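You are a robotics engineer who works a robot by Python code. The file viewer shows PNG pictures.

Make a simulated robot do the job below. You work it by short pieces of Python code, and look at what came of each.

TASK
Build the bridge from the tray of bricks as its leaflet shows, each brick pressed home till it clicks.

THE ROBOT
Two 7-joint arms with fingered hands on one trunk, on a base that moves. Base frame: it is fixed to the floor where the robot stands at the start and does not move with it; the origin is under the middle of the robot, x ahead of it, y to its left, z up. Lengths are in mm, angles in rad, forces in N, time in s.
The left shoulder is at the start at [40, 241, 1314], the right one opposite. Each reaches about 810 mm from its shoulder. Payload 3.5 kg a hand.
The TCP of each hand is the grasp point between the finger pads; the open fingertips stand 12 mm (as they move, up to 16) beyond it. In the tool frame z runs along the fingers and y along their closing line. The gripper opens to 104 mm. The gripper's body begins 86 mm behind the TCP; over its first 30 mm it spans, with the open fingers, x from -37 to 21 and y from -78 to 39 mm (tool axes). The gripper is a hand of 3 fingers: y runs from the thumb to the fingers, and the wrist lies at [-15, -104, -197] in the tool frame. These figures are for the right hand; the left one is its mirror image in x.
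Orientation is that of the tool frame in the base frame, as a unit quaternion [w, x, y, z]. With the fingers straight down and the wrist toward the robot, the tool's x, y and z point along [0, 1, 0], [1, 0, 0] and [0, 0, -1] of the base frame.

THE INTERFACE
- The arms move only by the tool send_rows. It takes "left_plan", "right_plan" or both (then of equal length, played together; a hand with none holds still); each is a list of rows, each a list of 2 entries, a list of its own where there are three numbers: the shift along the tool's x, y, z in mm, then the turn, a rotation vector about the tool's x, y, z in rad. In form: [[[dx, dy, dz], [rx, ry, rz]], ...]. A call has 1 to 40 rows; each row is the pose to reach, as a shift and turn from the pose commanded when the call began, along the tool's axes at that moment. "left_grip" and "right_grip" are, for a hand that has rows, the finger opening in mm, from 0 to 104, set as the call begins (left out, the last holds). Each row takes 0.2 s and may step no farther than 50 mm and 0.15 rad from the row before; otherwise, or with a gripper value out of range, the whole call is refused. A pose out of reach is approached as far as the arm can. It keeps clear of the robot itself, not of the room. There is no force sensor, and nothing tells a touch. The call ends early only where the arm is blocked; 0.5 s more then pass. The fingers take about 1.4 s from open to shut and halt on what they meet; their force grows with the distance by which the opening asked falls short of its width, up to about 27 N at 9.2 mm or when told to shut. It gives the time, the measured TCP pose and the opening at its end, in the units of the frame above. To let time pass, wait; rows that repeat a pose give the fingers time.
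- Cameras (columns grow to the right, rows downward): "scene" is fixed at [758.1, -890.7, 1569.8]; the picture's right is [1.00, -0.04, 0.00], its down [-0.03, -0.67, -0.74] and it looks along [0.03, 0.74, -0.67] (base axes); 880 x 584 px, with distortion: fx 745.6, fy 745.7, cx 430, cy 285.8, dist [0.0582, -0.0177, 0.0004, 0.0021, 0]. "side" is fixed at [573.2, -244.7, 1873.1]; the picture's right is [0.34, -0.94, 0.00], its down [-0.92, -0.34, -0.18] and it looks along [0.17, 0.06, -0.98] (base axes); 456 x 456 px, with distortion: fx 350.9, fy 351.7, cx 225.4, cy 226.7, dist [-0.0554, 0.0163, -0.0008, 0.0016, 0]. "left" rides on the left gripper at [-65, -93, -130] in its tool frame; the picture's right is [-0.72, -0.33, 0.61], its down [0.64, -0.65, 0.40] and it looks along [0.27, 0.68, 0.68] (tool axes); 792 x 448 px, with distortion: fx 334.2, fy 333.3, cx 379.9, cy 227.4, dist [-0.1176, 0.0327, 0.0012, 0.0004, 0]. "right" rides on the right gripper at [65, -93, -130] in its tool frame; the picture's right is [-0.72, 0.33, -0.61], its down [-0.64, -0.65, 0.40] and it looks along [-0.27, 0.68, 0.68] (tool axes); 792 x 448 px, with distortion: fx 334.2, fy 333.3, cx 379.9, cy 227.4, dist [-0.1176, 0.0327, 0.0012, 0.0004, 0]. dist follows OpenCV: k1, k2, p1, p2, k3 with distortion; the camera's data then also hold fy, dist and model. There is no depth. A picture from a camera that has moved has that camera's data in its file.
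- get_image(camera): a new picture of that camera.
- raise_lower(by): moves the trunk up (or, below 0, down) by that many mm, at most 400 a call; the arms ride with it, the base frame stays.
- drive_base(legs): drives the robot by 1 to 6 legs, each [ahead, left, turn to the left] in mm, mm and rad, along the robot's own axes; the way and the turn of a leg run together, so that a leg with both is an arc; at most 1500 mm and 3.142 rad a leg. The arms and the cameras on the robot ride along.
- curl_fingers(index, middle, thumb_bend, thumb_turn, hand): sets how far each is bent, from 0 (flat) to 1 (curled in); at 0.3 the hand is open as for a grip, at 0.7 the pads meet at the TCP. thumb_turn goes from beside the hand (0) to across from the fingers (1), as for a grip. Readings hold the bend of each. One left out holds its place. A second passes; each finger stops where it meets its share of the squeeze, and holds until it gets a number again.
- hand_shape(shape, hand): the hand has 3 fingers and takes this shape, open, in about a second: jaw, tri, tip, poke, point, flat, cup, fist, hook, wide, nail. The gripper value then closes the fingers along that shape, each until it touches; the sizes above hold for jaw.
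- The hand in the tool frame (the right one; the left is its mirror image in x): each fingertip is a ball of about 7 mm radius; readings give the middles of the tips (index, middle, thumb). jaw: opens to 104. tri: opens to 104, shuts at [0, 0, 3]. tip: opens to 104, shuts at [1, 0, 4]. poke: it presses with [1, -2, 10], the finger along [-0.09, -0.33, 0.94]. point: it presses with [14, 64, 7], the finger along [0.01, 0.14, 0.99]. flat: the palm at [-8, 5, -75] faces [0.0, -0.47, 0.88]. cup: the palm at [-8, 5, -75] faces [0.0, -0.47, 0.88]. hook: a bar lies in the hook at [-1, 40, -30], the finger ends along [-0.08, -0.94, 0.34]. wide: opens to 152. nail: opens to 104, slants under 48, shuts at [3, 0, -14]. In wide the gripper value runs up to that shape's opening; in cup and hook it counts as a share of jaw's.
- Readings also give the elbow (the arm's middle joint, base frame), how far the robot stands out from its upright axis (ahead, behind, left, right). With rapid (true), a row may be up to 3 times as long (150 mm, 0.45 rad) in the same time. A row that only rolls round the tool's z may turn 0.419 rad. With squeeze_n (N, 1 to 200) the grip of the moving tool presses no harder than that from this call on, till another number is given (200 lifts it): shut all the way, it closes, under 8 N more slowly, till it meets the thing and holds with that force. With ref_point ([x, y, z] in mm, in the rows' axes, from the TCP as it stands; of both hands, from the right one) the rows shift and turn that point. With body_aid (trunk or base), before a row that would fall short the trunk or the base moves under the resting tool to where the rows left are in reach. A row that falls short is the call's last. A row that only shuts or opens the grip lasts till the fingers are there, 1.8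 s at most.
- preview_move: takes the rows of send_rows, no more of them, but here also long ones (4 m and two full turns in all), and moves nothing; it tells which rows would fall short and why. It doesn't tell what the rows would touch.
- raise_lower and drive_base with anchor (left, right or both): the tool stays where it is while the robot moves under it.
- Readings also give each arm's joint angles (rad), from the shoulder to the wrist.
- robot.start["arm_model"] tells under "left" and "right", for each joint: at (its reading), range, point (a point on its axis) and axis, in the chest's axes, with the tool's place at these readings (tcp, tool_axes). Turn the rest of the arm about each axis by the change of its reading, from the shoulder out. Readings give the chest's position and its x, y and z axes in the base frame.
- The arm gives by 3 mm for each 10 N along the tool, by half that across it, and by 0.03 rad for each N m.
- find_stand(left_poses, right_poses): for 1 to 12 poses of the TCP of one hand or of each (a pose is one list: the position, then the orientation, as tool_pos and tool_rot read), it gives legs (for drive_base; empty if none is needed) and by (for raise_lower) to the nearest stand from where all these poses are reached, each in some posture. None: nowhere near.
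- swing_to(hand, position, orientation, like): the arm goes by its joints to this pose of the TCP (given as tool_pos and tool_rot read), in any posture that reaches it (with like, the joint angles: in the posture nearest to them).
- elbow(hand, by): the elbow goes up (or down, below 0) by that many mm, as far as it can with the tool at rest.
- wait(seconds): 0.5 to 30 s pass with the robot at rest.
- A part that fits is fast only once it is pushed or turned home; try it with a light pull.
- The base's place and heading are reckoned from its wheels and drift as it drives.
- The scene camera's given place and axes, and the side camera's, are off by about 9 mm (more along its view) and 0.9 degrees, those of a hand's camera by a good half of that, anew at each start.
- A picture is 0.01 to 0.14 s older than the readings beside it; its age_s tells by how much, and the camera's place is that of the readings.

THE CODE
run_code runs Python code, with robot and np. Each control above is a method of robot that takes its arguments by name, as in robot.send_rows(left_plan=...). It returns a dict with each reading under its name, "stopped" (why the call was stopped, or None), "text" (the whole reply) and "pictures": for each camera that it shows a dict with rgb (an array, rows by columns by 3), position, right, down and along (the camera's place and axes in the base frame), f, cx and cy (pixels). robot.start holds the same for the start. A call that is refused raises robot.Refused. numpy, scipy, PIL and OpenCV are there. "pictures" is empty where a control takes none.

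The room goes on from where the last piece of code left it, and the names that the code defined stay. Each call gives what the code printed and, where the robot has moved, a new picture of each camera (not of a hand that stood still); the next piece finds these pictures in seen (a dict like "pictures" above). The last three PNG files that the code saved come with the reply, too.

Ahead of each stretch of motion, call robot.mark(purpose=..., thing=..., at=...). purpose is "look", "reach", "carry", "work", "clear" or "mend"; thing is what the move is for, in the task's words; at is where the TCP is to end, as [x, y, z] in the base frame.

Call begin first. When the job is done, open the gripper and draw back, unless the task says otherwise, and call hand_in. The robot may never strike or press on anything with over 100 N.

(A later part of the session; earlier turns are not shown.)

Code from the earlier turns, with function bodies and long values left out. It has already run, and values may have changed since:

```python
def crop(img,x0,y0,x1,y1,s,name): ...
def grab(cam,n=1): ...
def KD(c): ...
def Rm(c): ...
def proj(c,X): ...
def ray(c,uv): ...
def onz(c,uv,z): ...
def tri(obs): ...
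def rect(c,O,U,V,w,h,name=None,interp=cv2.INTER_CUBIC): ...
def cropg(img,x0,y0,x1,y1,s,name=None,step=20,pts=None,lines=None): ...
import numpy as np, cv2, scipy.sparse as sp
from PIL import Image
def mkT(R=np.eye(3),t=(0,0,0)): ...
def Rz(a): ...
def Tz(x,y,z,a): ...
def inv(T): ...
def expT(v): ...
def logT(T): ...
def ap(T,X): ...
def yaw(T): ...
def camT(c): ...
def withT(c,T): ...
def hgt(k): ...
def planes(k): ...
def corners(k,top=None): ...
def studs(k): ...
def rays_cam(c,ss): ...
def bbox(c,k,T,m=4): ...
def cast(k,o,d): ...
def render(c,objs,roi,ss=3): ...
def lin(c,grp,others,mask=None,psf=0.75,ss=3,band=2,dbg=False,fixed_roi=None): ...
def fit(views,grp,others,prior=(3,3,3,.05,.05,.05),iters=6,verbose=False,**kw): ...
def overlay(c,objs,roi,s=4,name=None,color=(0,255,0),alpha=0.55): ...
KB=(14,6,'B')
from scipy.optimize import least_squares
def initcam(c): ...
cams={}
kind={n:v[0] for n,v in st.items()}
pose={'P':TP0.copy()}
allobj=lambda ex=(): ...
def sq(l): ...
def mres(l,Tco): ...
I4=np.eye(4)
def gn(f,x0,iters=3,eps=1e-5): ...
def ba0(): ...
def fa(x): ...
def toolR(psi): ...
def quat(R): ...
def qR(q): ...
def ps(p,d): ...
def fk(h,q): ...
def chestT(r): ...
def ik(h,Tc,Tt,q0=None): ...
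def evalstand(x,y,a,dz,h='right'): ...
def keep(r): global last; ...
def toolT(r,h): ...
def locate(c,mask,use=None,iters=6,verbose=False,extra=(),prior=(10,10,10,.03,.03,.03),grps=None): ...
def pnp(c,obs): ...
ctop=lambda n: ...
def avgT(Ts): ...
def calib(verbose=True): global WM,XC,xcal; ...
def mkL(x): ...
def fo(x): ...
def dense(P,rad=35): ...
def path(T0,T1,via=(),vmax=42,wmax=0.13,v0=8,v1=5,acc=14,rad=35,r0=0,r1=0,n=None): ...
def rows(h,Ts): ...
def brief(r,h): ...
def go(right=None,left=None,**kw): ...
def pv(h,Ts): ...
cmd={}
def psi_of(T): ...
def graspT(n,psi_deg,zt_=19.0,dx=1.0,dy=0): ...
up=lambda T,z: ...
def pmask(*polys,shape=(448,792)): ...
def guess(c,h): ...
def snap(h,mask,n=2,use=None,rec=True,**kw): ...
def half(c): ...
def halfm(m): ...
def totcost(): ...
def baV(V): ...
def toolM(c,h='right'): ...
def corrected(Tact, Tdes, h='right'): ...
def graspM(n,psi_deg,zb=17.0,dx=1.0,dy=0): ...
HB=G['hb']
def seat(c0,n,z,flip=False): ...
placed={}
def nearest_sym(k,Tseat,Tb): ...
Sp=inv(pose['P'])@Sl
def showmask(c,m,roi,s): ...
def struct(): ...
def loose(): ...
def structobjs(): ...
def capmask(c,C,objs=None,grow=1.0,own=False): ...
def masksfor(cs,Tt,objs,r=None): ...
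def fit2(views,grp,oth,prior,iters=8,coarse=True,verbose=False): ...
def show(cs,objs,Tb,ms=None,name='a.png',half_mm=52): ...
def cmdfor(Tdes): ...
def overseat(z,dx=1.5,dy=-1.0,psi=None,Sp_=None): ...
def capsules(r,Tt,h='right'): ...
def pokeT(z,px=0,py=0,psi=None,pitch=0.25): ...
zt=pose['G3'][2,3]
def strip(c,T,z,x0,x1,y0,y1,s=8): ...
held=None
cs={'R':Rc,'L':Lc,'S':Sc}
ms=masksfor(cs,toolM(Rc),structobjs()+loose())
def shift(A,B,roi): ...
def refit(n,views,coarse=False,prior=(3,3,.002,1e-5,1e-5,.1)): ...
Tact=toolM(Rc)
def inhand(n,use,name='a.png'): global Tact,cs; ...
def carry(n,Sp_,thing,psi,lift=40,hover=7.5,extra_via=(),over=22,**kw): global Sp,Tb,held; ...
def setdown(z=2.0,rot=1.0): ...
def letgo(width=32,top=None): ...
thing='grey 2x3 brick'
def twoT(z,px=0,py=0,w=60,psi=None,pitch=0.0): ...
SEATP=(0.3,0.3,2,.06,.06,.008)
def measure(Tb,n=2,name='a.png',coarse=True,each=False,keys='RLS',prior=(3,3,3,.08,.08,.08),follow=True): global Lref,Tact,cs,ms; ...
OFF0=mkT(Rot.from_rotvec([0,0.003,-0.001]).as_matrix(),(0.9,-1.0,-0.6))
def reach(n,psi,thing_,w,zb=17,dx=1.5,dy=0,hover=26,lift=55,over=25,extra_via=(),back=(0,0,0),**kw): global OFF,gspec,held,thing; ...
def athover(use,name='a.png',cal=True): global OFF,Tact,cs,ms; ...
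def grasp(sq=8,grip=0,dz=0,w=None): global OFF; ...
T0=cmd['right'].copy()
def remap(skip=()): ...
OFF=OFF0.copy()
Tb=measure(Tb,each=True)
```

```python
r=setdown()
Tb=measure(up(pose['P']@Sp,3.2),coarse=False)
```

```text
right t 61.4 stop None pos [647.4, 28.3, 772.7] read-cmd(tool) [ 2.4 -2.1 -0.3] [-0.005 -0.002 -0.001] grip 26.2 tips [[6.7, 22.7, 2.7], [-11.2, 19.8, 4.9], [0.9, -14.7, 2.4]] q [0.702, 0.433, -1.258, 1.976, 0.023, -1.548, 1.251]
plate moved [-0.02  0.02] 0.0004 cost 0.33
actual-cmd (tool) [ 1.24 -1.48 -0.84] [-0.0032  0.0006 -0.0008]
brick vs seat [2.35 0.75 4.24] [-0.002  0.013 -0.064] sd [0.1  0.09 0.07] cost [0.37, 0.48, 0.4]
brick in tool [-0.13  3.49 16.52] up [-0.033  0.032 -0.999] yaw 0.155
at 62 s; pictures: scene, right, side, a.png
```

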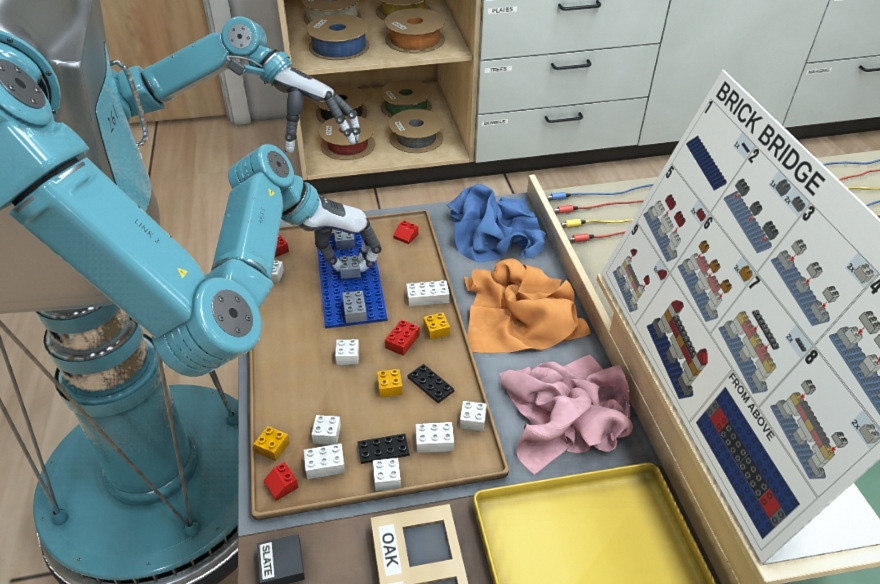

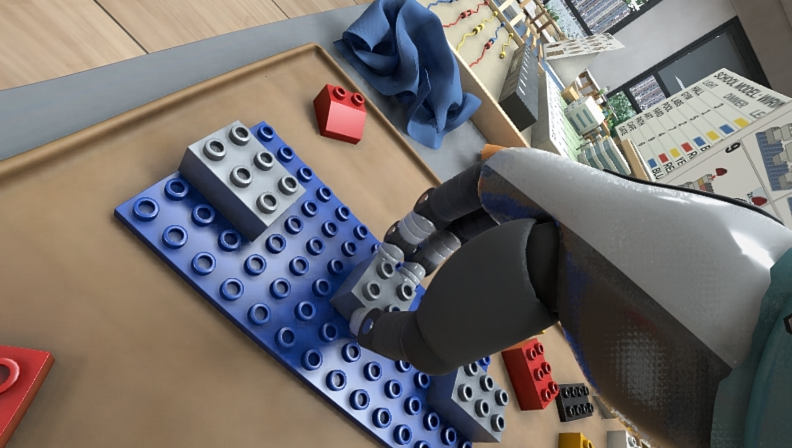

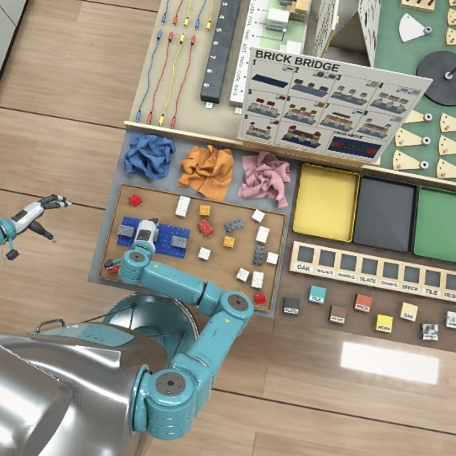

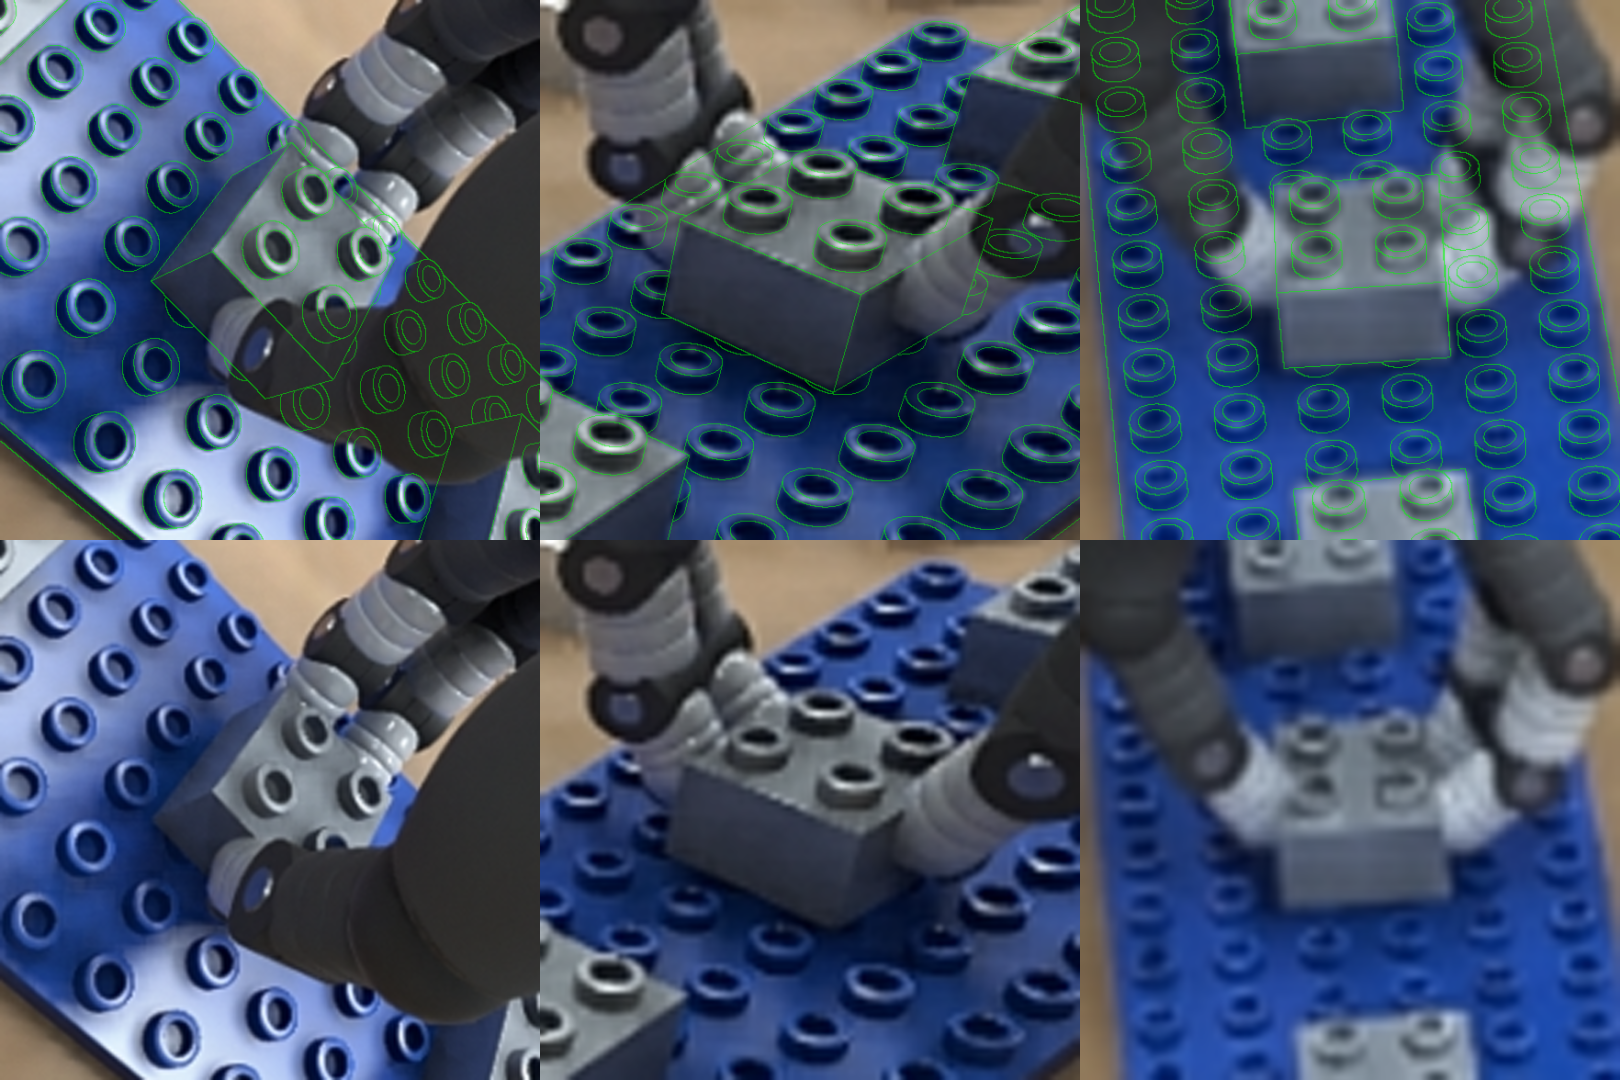

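```python
S=pose['P']@Sp; Ti=inv(Tact)@Tb
Tz_=lambda z:corrected(Tact,up(S,z)@inv(Ti))
robot.mark(purpose='mend',thing=thing,at=Tz_(3)[:3,3].round().tolist())
r=go([up(cmd['right'],3.5),Tz_(8),Tz_(6.5),Tz_(5)])
Tb=measure(up(pose['P']@Sp,5.5),coarse=True)
```

```text
right t 62.9 stop None pos [646.8, 26.5, 773.1] read-cmd(tool) [ 1.6 -0.4  0. ] [-0.002 -0.    -0.003] grip 25.0 tips [[5.8, 21.9, 2.6], [-11.2, 19.8, 4.9], [0.6, -15.7, 1.9]] q [0.702, 0.466, -1.267, 2.0, 0.028, -1.496, 1.215]
plate moved [-0.24 -0.11] 0.0002 cost 0.34
actual-cmd (tool) [ 0.76 -0.8  -0.23] [-0.0001  0.0035 -0.0019]
brick vs seat [ 0.32 -0.31  3.1 ] [0.022 0.001 0.005] sd [0.1  0.08 0.06] cost [0.31, 0.48, 0.34]
brick in tool [-0.16  3.24 17.81] up [-0.052  0.026 -0.998] yaw 0.15
at 63 s; pictures: scene, right, side, a.png
```

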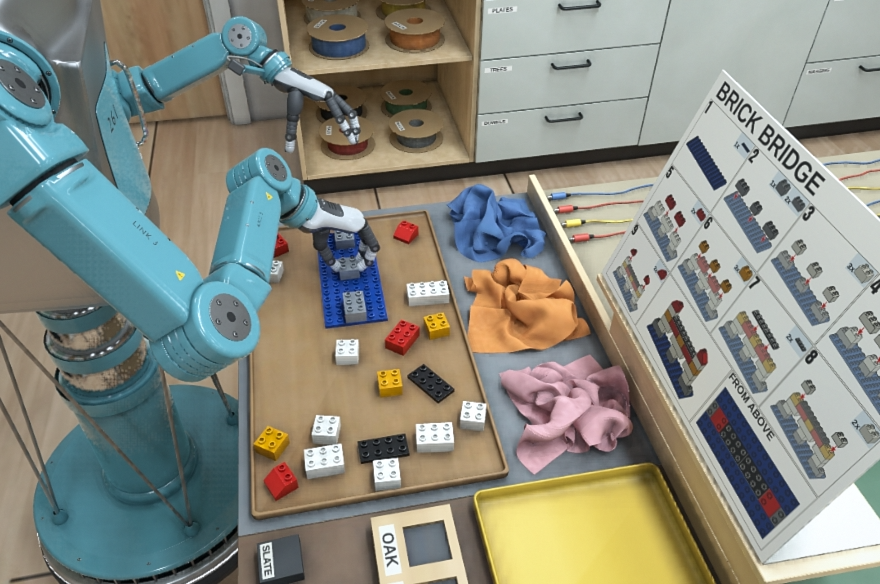

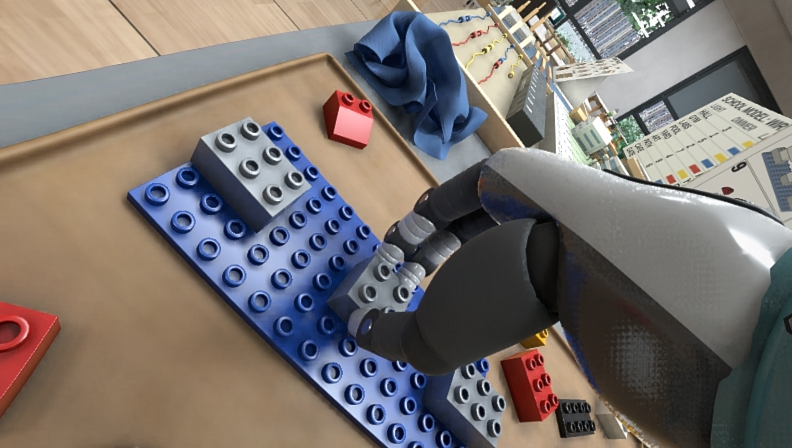

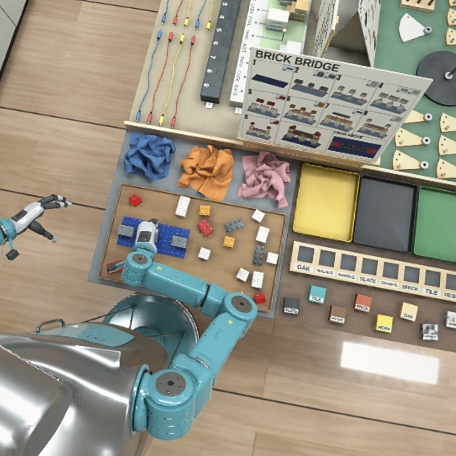

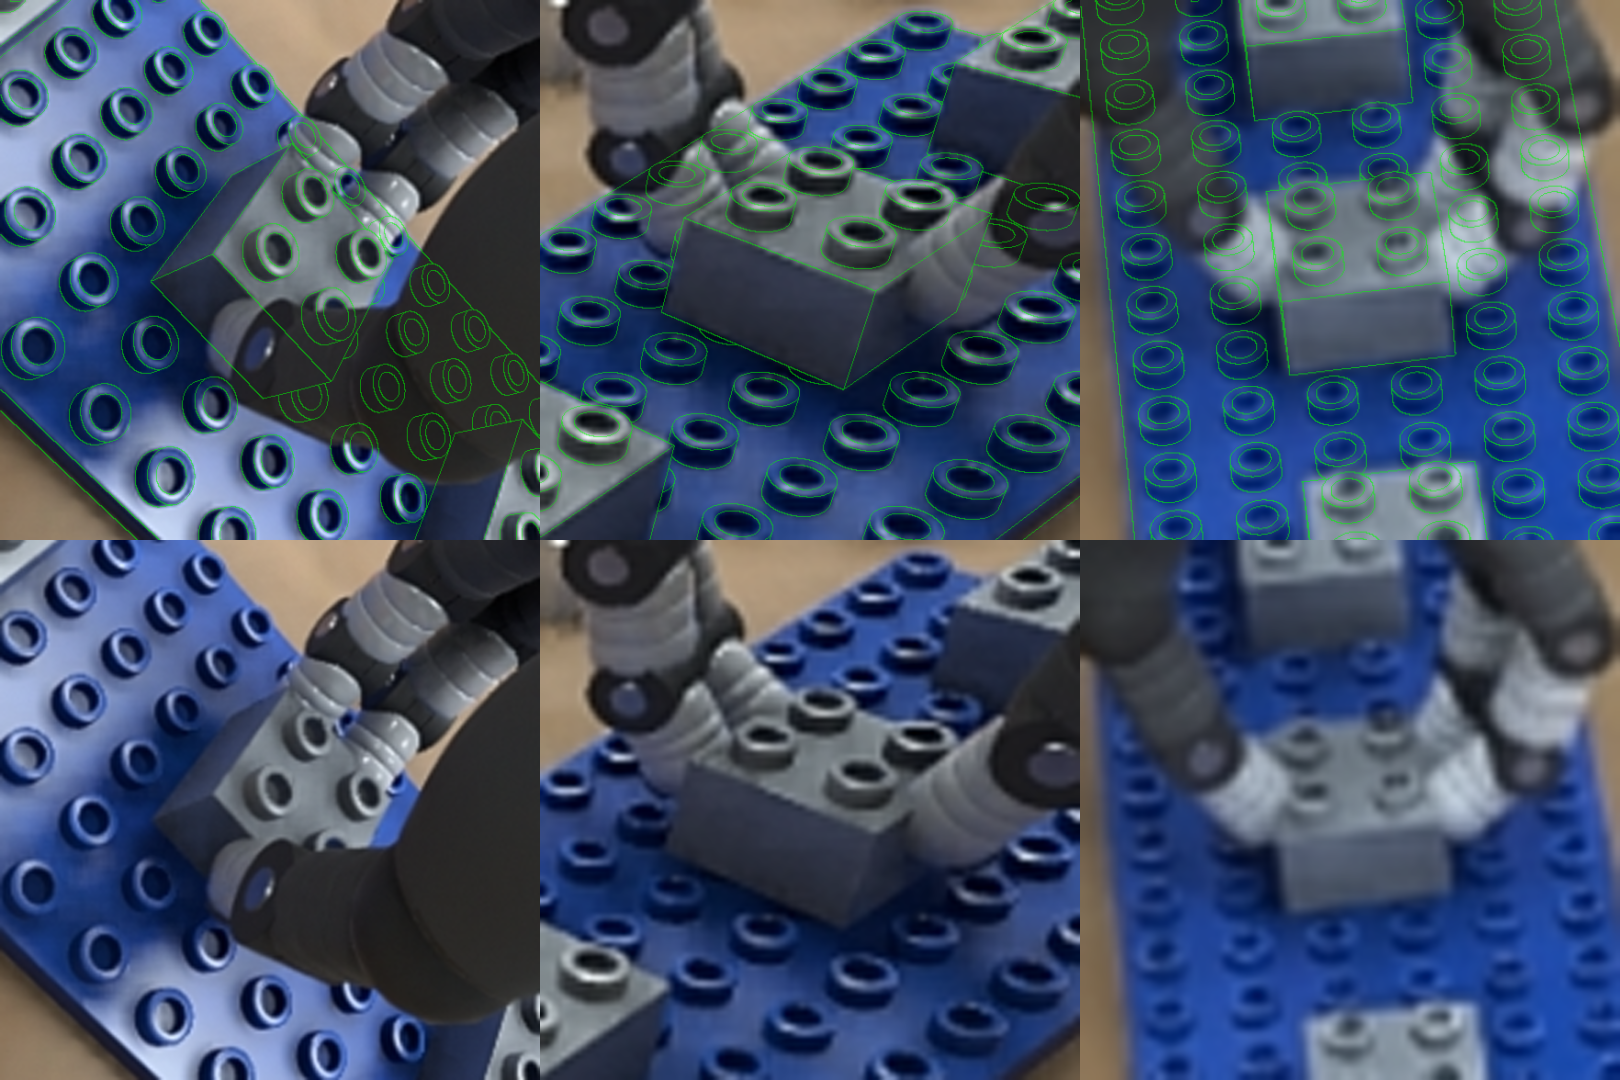

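```python
def press(F,w=44,px=0,py=0,psi=None,release=True,top=None,ky=0.045,kx=0.0,mark=True,pitch=0.0):
    """px,py in the plate's axes; top: height of what the balls rest on, over the seat"""
    global OFF,pback
    OFF=mkT(OFF0[:3,:3],(inv(cmd['right'])@WM@Tact)[:3,3]*[1,1,0]+[0,0,-0.6]) if release else OFF
    top=hgt(kind[held])+4 if top is None else top
    q=Sp[:3,:3].T@[px,py,0]; hc=top+6.5
    T=lambda z:cmdfor(twoT(z,q[0],q[1],w=w,psi=psi,pitch=pitch))
    T0=cmd['right'].copy(); Ta=T(hc+3.2+2.5); zc=T(hc+3.2+7)[2,3]
    robot.mark(purpose='work',thing=thing,at=T(hc)[:3,3].round().tolist())
    pl=[up(T0,0.7)] if release else []; Ts=pl[-1] if pl else T0
    pl+=path(Ts,Ta,via=[np.r_[Ts[:2,3],zc+1],np.r_[Ta[:2,3],zc+1]],v0=6,v1=5,rad=9,r0=15,r1=3,acc=9)
    d=F*0.33; n=int(np.ceil((d+5.7)/5))
    for i in range(1,n+1):
        z=hc+5.7-(d+5.7)*i/n; f=np.clip((hc+1.5-z)/(d+1.5),0,1)*F
        pl.append(T(z)@mkT(t=(-kx*f,-ky*f,0)))
    pback=(kx*F,ky*F,0)
    return go(pl,right_grip=w,squeeze_n=200)
def check(z0=0.3,**kw):
    global Tb
    Tb=measure(up(pose['P']@Sp,z0),coarse=False,prior=SEATP,**kw)
    Ti=inv(Tact)@Tb; t=np.array(last['right_fingertips'])[:2]; print('balls in plate axes',[(Sp[:3,:3]@ap(inv(Ti),p)).round(1).tolist() for p in t])
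r=press(33); check(each=True)
```

```text
right t 66.4 stop None pos [619.2, 25.6, 782.0] read-cmd(tool) [ 2.1 -0.7 -7.2] [-0.023  0.008 -0.   ] grip 43.5 tips [[6.5, 27.7, 3.8], [-10.9, 28.2, 4.3], [0.0, -30.1, 3.3]] q [0.648, 0.419, -1.262, 2.068, -0.042, -1.663, 1.349]
plate moved [ 0.06 -0.38] 0.002 cost 0.35
actual-cmd (tool) [ 1.51 -0.37 -7.87] [-0.0191  0.0063 -0.0004]
brick vs seat [-0.35  0.09 -0.19] [0.002 0.01  0.001] sd [0.11 0.11 0.1 ] cost [0.54, 0.39, 0.27]
brick in tool [-3.36 29.7  30.94] up [ 0.002  0.029 -1.   ] yaw -0.004
   R [-0.181 -0.016 -0.392  0.002  0.01   0.001]
   L [-0.359  0.084 -0.421  0.009  0.013  0.004]
   S [-0.456  0.12   0.115  0.002  0.005  0.002]
balls in plate axes [[9.8, 2.8, 27.1], [-7.6, 2.3, 26.6]]
at 66 s; pictures: scene, right, side, a.png
```

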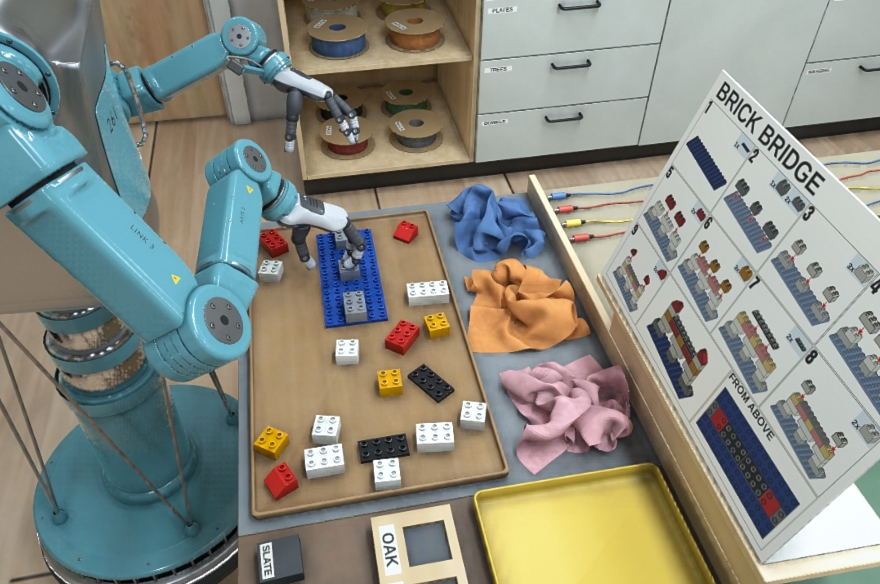

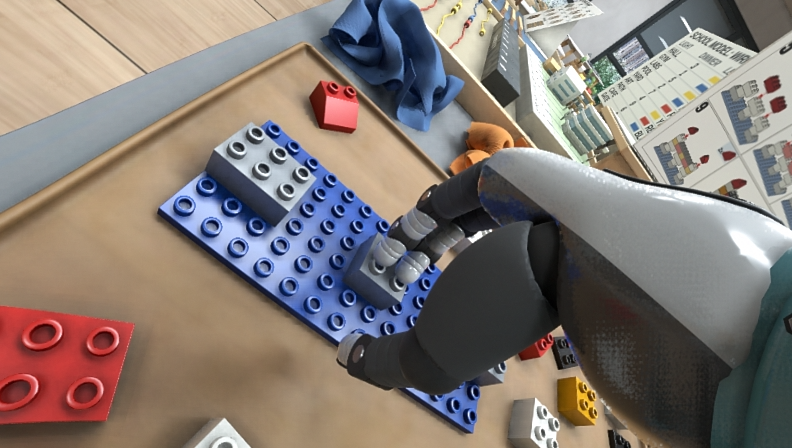

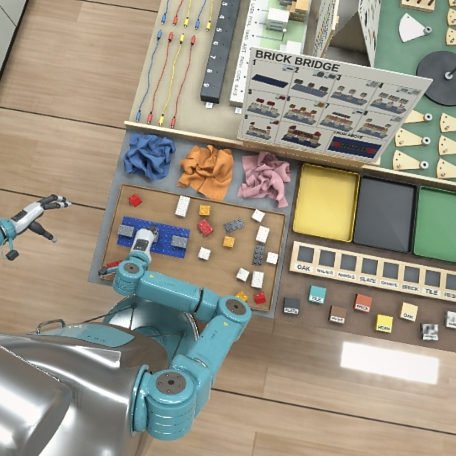

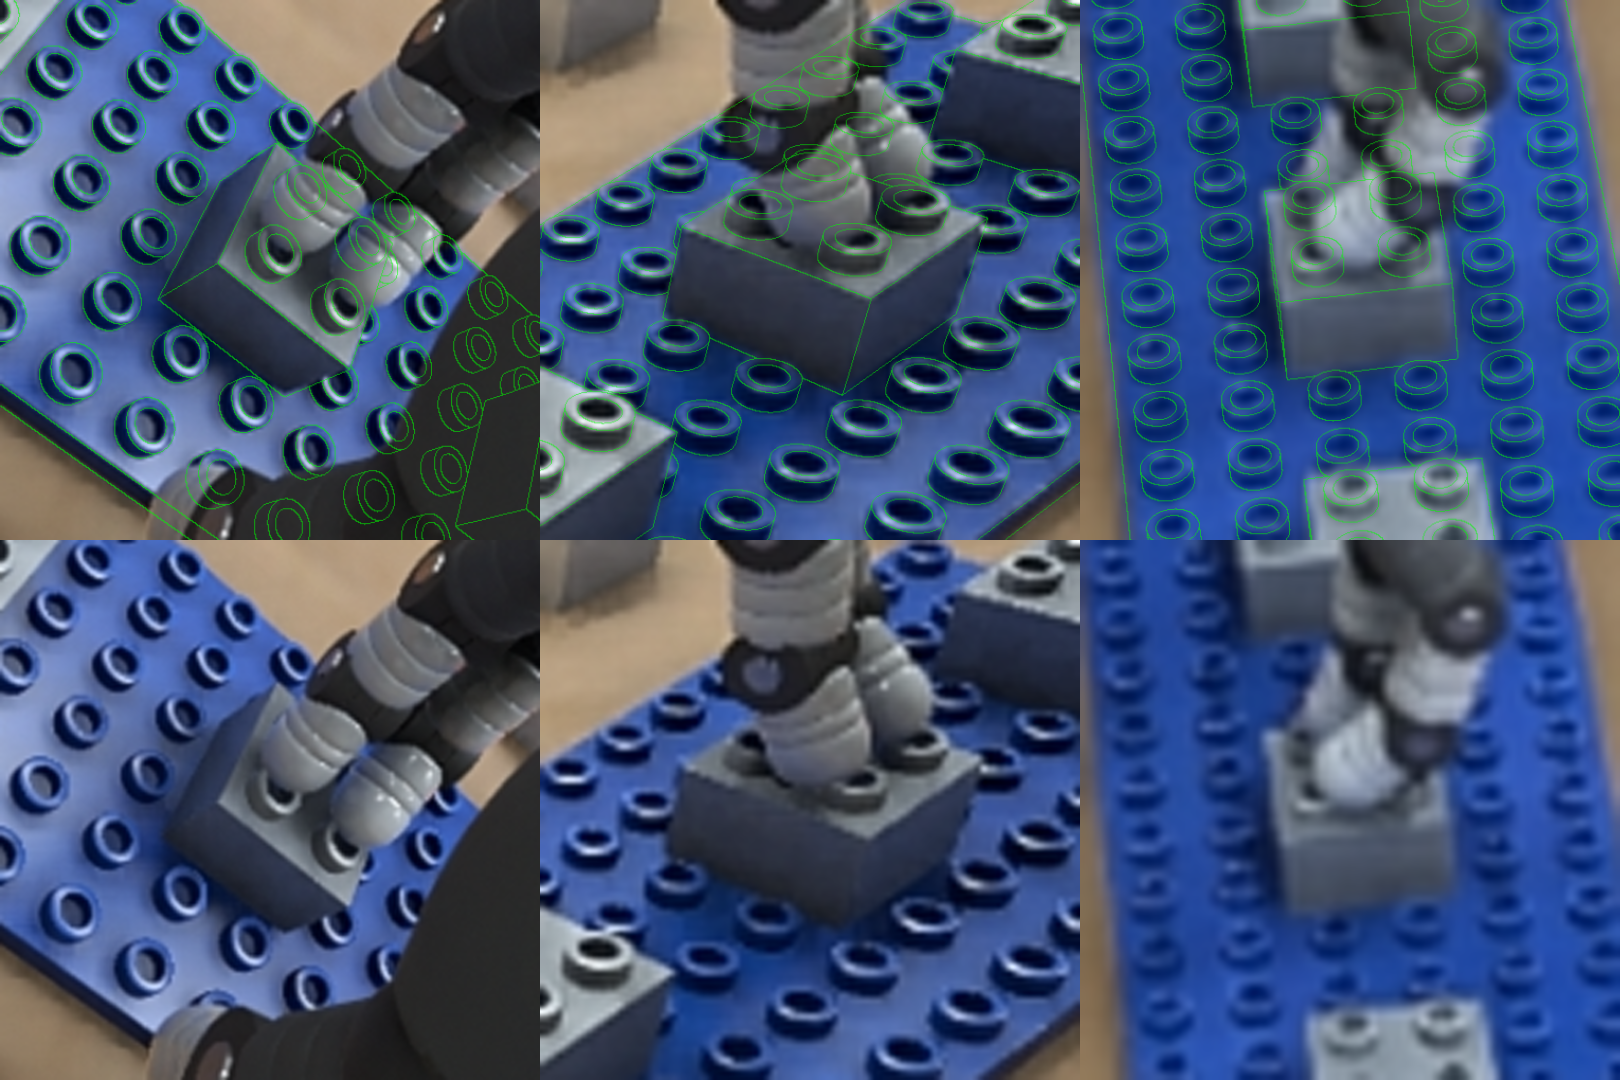

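```python
c=remap()
top=rect(c,np.array([900,200,zt+6]),np.array([0,-0.5,0]),np.array([-0.5,0,0]),1300,920)
def tray_rect(c):
    pts={}
    return pts
tc=onz(c,[(247.3,224.8),(429,209.3),(508.3,472),(252.7,513.5)],zt+6)[:,:2]
p=np.c_[(200-tc[:,1])*2,(900-tc[:,0])*2].astype(np.int32); cv2.polylines(top,[p],True,(0,255,0),1)
Image.fromarray(top).save('a.png'); print(tc.round(1))
```

```text
plate moved [ 0.   -0.03] -0.0003 0.38
tray moved [0.0891 0.1857 0.0013]
  hidden []
[[ 463.8  157.6]
 [ 784.6  192.2]
 [ 868.4 -359.6]
 [ 555.2 -406.7]]
at 66 s; pictures: a.png
```

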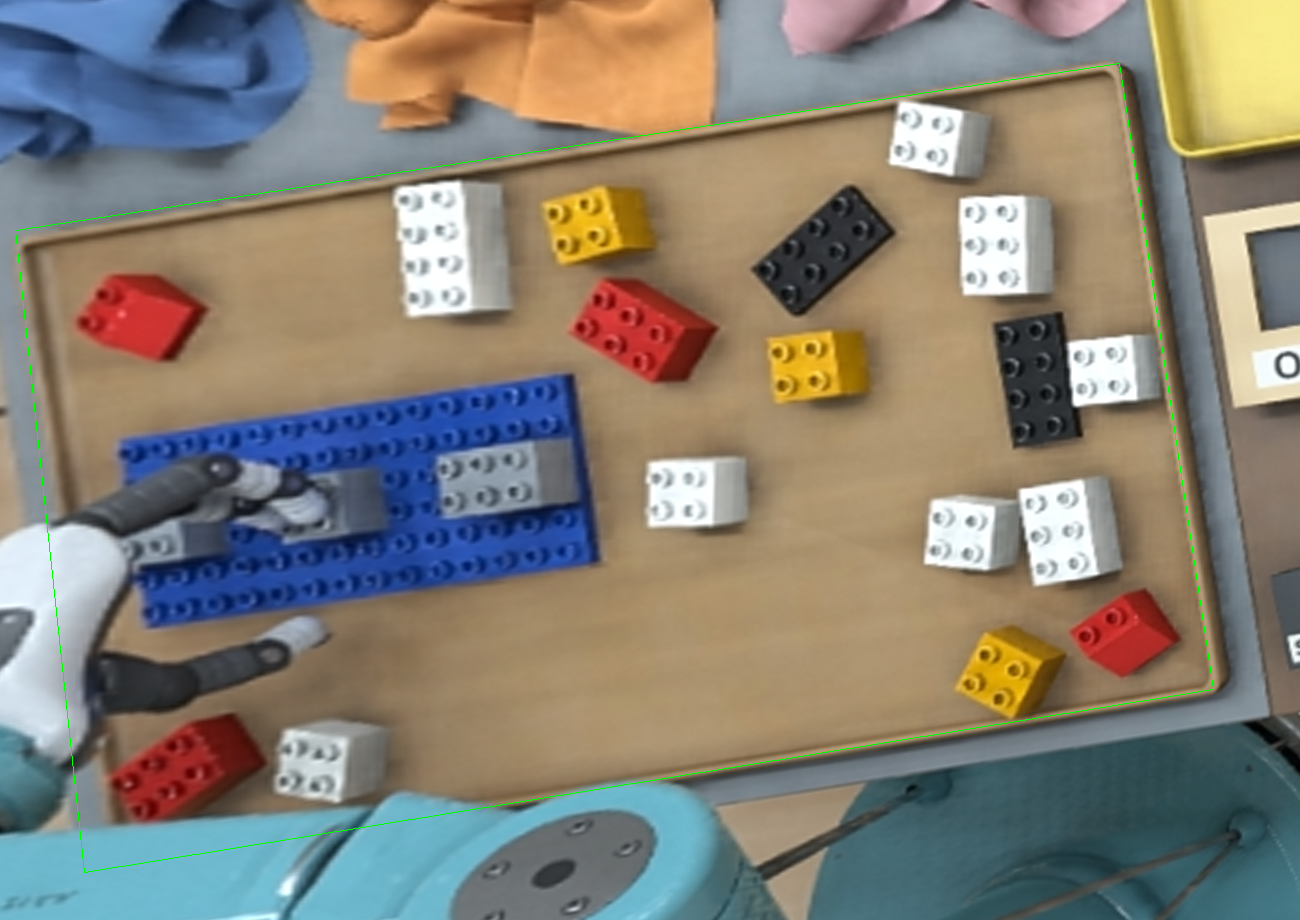

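```python
TRAY=Tz(668,-106,zt,np.radians(8.65))
def clearance(Tt,w,ex,extra=(),tips=None):
    fake={'right_fingertips':tips or [[5.8,w/2+7,4],[-11,w/2+7,4.2],[0,-w/2-8,3]],'right_elbow':[400,-300,1000]}
    C=capsules(fake,Tt)[:9]; rad=[7.3,8,9]*2+[8,9.5,15]
    boxes=[(n,pose[n],np.array([kind[n][0]*8,kind[n][1]*8]),hgt(kind[n])+4) for n in pose if n not in ex]+list(extra)
    for sx,sy in ((1,0),(-1,0),(0,1),(0,-1)): boxes.append(('rim',TRAY@mkT(t=(157*sx,276*sy,0)),np.array([2.5 if sx else 160,2.5 if sy else 280]),8))
    o={}
    for (a,b,_),rr,nm in zip(C,rad,['i']*3+['m']*3+['t']*3):
        P_=np.linspace(a,b,12)
        for n,T,hw,h in boxes:
            q=ap(inv(T),P_); d=np.linalg.norm(np.maximum(np.c_[np.abs(q[:,:2])-hw,q[:,2]-h],0),axis=1).min()-rr
            o[nm+'-'+n]=min(o.get(nm+'-'+n,99),d)
    return {k:round(float(v),1) for k,v in sorted(o.items(),key=lambda kv:kv[1])[:3] if v<8}
gone=[]
for n,psi in (('W2',0),('W5',-6),('W4',5),('V2',99),('V4',95),('V1',91),('R2',-32),('R1',34),('Y1',15),('Y2',7),('Y3',-28),('K1',41),('K2',99),('W1',-8),('W3',79),('S1',-32),('S2',125)):
    gone.append(n); Tt=graspM(n,psi,zb=17 if n[0]!='K' else 12,dx=1.5)
    print(n,psi,[clearance(Tt,w,gone) for w in (42,20)], [ (round(e,1),mg.min().round(2),mg.argmin()+1) for q,e,mg in [ik('right',chestT(last),WM@Tt)]])
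print(clearance(graspM('Y3',62),42,gone[:11]),clearance(graspM('Y2',97),42,gone[:10]))
```

```text
W2 0 [{}, {}] [(np.float64(0.0), np.float64(0.32), np.int64(4))]
W5 -6 [{'m-K2': 5.8}, {}] [(np.float64(0.0), np.float64(0.27), np.int64(4))]
W4 5 [{'m-rim': -0.7}, {'m-rim': -0.3}] [(np.float64(0.0), np.float64(0.64), np.int64(4))]
V2 99 [{}, {}] [(np.float64(0.0), np.float64(0.8), np.int64(6))]
V4 95 [{}, {}] [(np.float64(0.0), np.float64(0.76), np.int64(6))]
V1 91 [{}, {}] [(np.float64(0.0), np.float64(0.62), np.int64(6))]
R2 -32 [{'i-Y1': 5.6}, {'i-Y1': 6.3}] [(np.float64(0.0), np.float64(0.4), np.int64(2))]
R1 34 [{'t-rim': 2.3}, {}] [(np.float64(0.0), np.float64(0.35), np.int64(2))]
Y1 15 [{'m-rim': 1.8, 'i-rim': 3.5}, {}] [(np.float64(0.0), np.float64(0.73), np.int64(2))]
Y2 7 [{'i-K1': -3.9, 'm-K1': 3.7}, {'i-K1': 3.0}] [(np.float64(0.0), np.float64(0.5), np.int64(4))]
Y3 -28 [{'t-rim': -2.0, 'm-S2': 2.6}, {'t-rim': 2.9, 'm-S2': 5.2}] [(np.float64(0.0), np.float64(0.12), np.int64(4))]
K1 41 [{}, {}] [(np.float64(0.0), np.float64(0.88), np.int64(4))]
K2 99 [{}, {}] [(np.float64(0.0), np.float64(0.72), np.int64(6))]
W1 -8 [{'t-rim': -1.6}, {'t-rim': 6.1}] [(np.float64(0.0), np.float64(0.32), np.int64(2))]
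W3 79 [{'m-rim': -2.3}, {'m-rim': -0.3}] [(np.float64(0.0), np.float64(0.73), np.int64(6))]
S1 -32 [{}, {}] [(np.float64(0.0), np.float64(0.01), np.int64(2))]
S2 125 [{'t-rim': -1.3, 'i-rim': 6.8}, {'t-rim': 6.2}] [(np.float64(0.0), np.float64(0.65), np.int64(6))]
{'t-rim': -0.2} {}
at 66 s; pictures: none, as the robot has not moved
```

```python
r=reach('W2',0,'white 2x2 brick',44,back=np.array(pback)*2,lift=50,over=30)
athover(['W2','P','R2','Y2'])
```

```text
9 every row is in reach
right t 68.6 stop None pos [656.6, -146.5, 788.3] read-cmd(tool) [ 0.9 -2.   0.1] [0.    0.004 0.002] grip 44.9 tips [[6.3, 29.1, 3.9], [-11.1, 29.1, 3.6], [0.0, -30.1, 3.3]] q [0.503, 0.963, -1.042, 2.274, 0.127, -1.421, 1.41]
plate moved [0.04 0.16] 0.0012 0.36
{'R2': ([-0.5, -0.5], np.float64(0.004), [0.24])}
{'W2': ([0.0, -0.0], np.float64(0.001), [0.47, 0.54]), 'R2': ([-0.1, 0.0], np.float64(0.001), [0.44, 0.24]), 'Y2': ([-0.0, 0.1], np.float64(0.001), [0.27, 0.33])}
actual-cmd [ 0.693 -1.515  0.156  0.002  0.002  0.001]
at 69 s; pictures: scene, right, side, a.png
```

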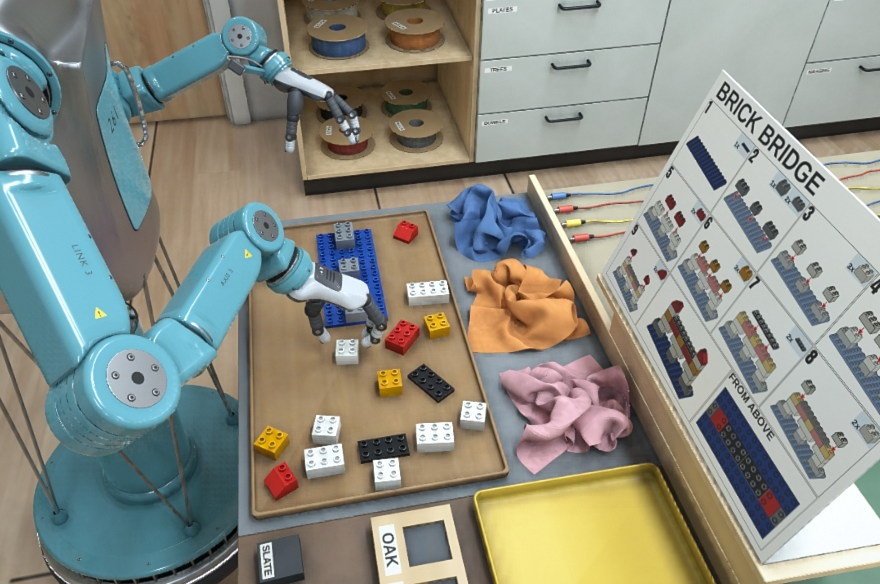

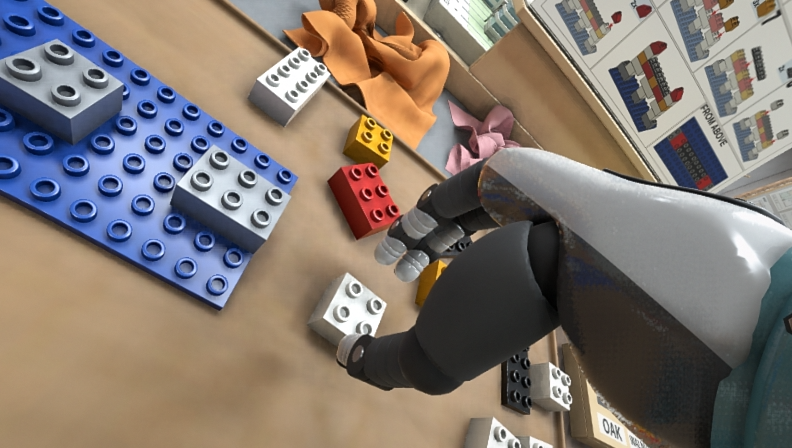

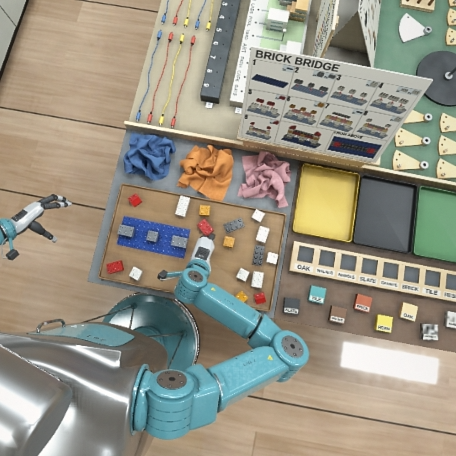

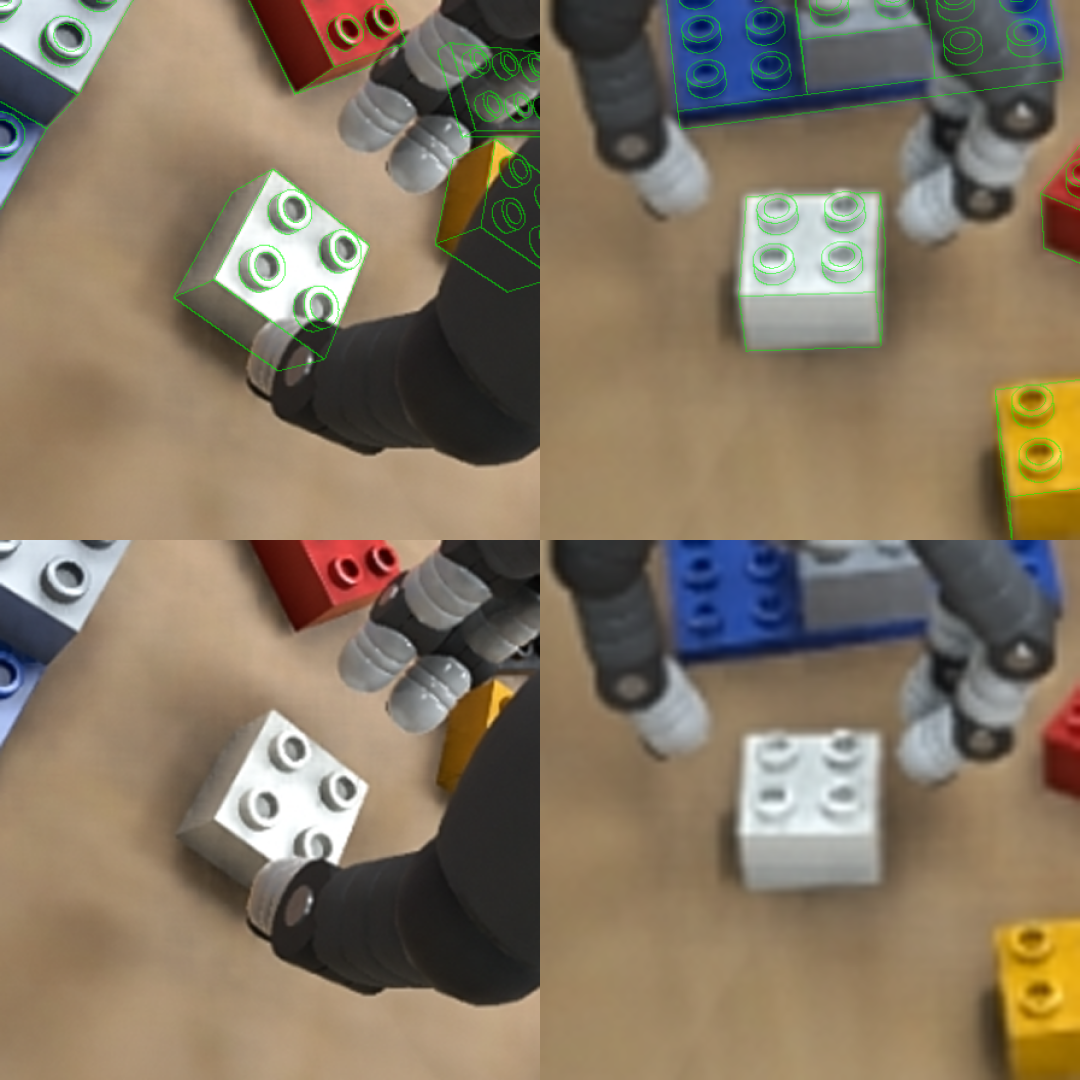

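```python
def audit(views,which=None):
    for n in (which or placed):
        S=pose['P']@placed[n]; oth=[(KB,pose['P'])]+[(kind[m],pose['P']@T) for m,T in placed.items() if m!=n]+loose()
        T,Ls,C=fit(views,(S,[(kind[n],I4)]),oth,prior=(0.15,0.15,2,.06,.06,.004),iters=8); d=logT(inv(S)@T)
        print(' ',n,'z',d[2].round(2),'tilt',d[3:5].round(3),'sd',np.sqrt(np.diag(C))[[2,3,4]].round(3),[round(l['cost'],2) for l in Ls if l])
def leftview():
    c=guess(grab('left',2),'left'); m=masksfor({'L':c},Tact,structobjs()+loose())['L']; hb=[(kind[held],Tb)] if held else []
    c2,_=locate(half(c),halfm(m),grps=[(*struct(),loose()+hb)],iters=8,prior=(3,3,3,.008,.008,.008))
    c,_=locate(withT(c,camT(c2)),m,grps=[(*struct(),loose()+hb)],iters=6,prior=(3,3,3,.008,.008,.008)); return c,m
audit([(cs['R'],ms['R']),(cs['S'],ms['S']),leftview()])
r=grasp(sq=200,grip=25)
Tb,Tin=inhand('W2',['P','R2','V4','Y1'])
```

```text
G1 z -0.01 tilt [0.006 0.001] sd [0.085 0.002 0.002] [0.39, 0.5]
  G2 z 0.13 tilt [0.016 0.001] sd [0.038 0.002 0.002] [0.71, 0.11, 0.53]
  G3 z 0.01 tilt [-0.001 -0.   ] sd [0.026 0.002 0.001] [0.67, 0.31, 0.47]
right t 69.9 stop None pos [656.8, -147.0, 761.9] read-cmd(tool) [ 1.  -2.4  0.6] [0.002 0.002 0.004] grip 44.9 tips [[6.3, 29.1, 3.9], [-11.1, 29.1, 3.6], [0.0, -30.1, 3.3]] q [0.469, 0.939, -1.061, 2.199, 0.077, -1.354, 1.422]
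right t 71.6 stop None pos [658.3, -147.7, 763.8] read-cmd(tool) [ 0.3 -0.9 -1.3] [0.    0.004 0.004] grip 25.7 tips [[6.1, 17.5, 2.4], [-10.2, 18.9, 3.6], [0.2, -18.4, 1.3]] q [0.469, 0.939, -1.059, 2.201, 0.075, -1.354, 1.421]
actual-cmd [ 0.384 -0.951 -0.351 -0.     0.002  0.003] brick moved [ 0.804 -0.592  0.269 -0.012  0.024  0.029]
brick in tool [-1.46  0.24 16.64] up [ 0.012  0.024 -1.   ] yaw -0.034 [0.57, 0.59]
at 72 s; pictures: scene, right, side, a.png
```

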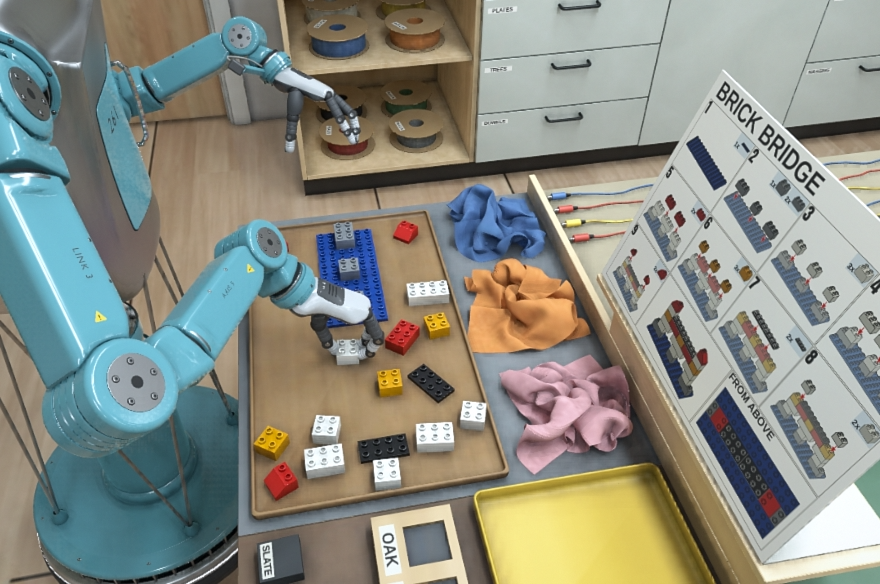

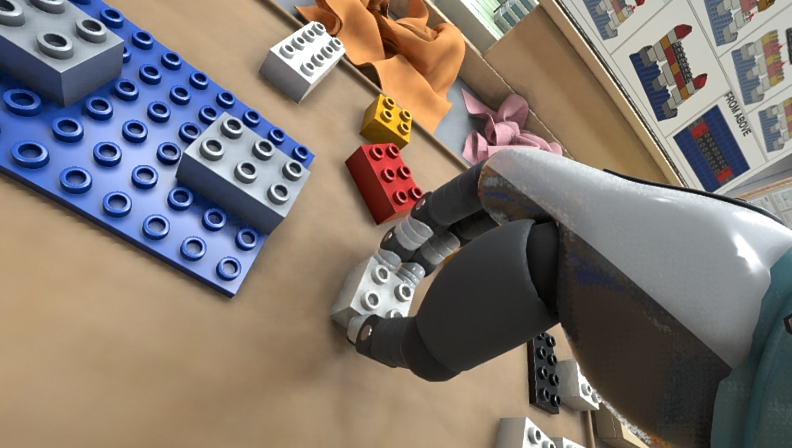

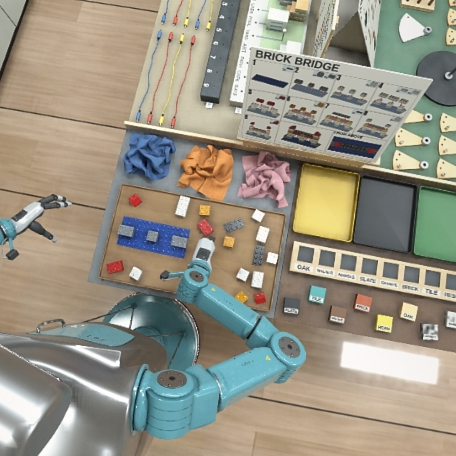

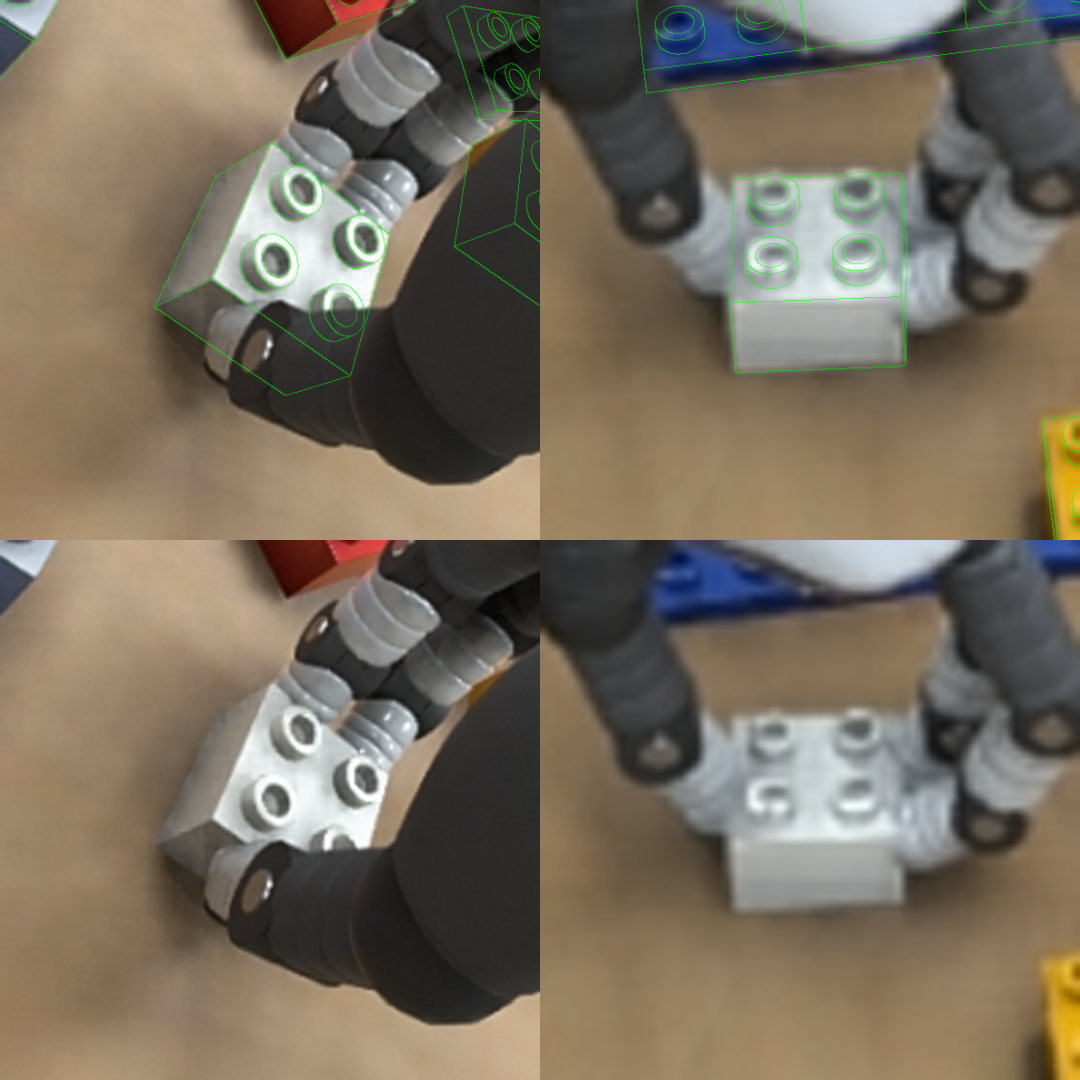

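```python
OFF=mkT(OFF0[:3,:3],(0.9,-1.6,-0.3))
r=carry('W2',seat(1,2,HB),thing,8,lift=52,over=20,v1=3)
Tb=measure(Tb)
```

```text
psi 7.0 rows 7
right t 73.6 stop None pos [660.1, -50.2, 794.7] read-cmd(tool) [ 2.3 -3.3  0.9] [ 0.002 -0.002  0.   ] grip 22.2 tips [[6.6, 18.0, 3.8], [-11.2, 17.9, 4.1], [-0.1, -21.9, 3.2]] q [0.614, 0.667, -1.117, 2.166, 0.075, -1.541, 1.299]
plate moved [ 0.02 -0.26] -0.0026 cost 0.37
actual-cmd (tool) [ 0.99 -2.81  1.12] [ 0.0045 -0.0032  0.0041]
brick vs seat [-2.14 -0.47  5.25] [-0.022 -0.016 -0.018] sd [0.07 0.07 0.05] cost [0.55, 0.65, 0.57]
brick in tool [-1.99 -0.58 17.43] up [ 0.027  0.002 -1.   ] yaw -0.019
at 74 s; pictures: scene, right, side, a.png
```

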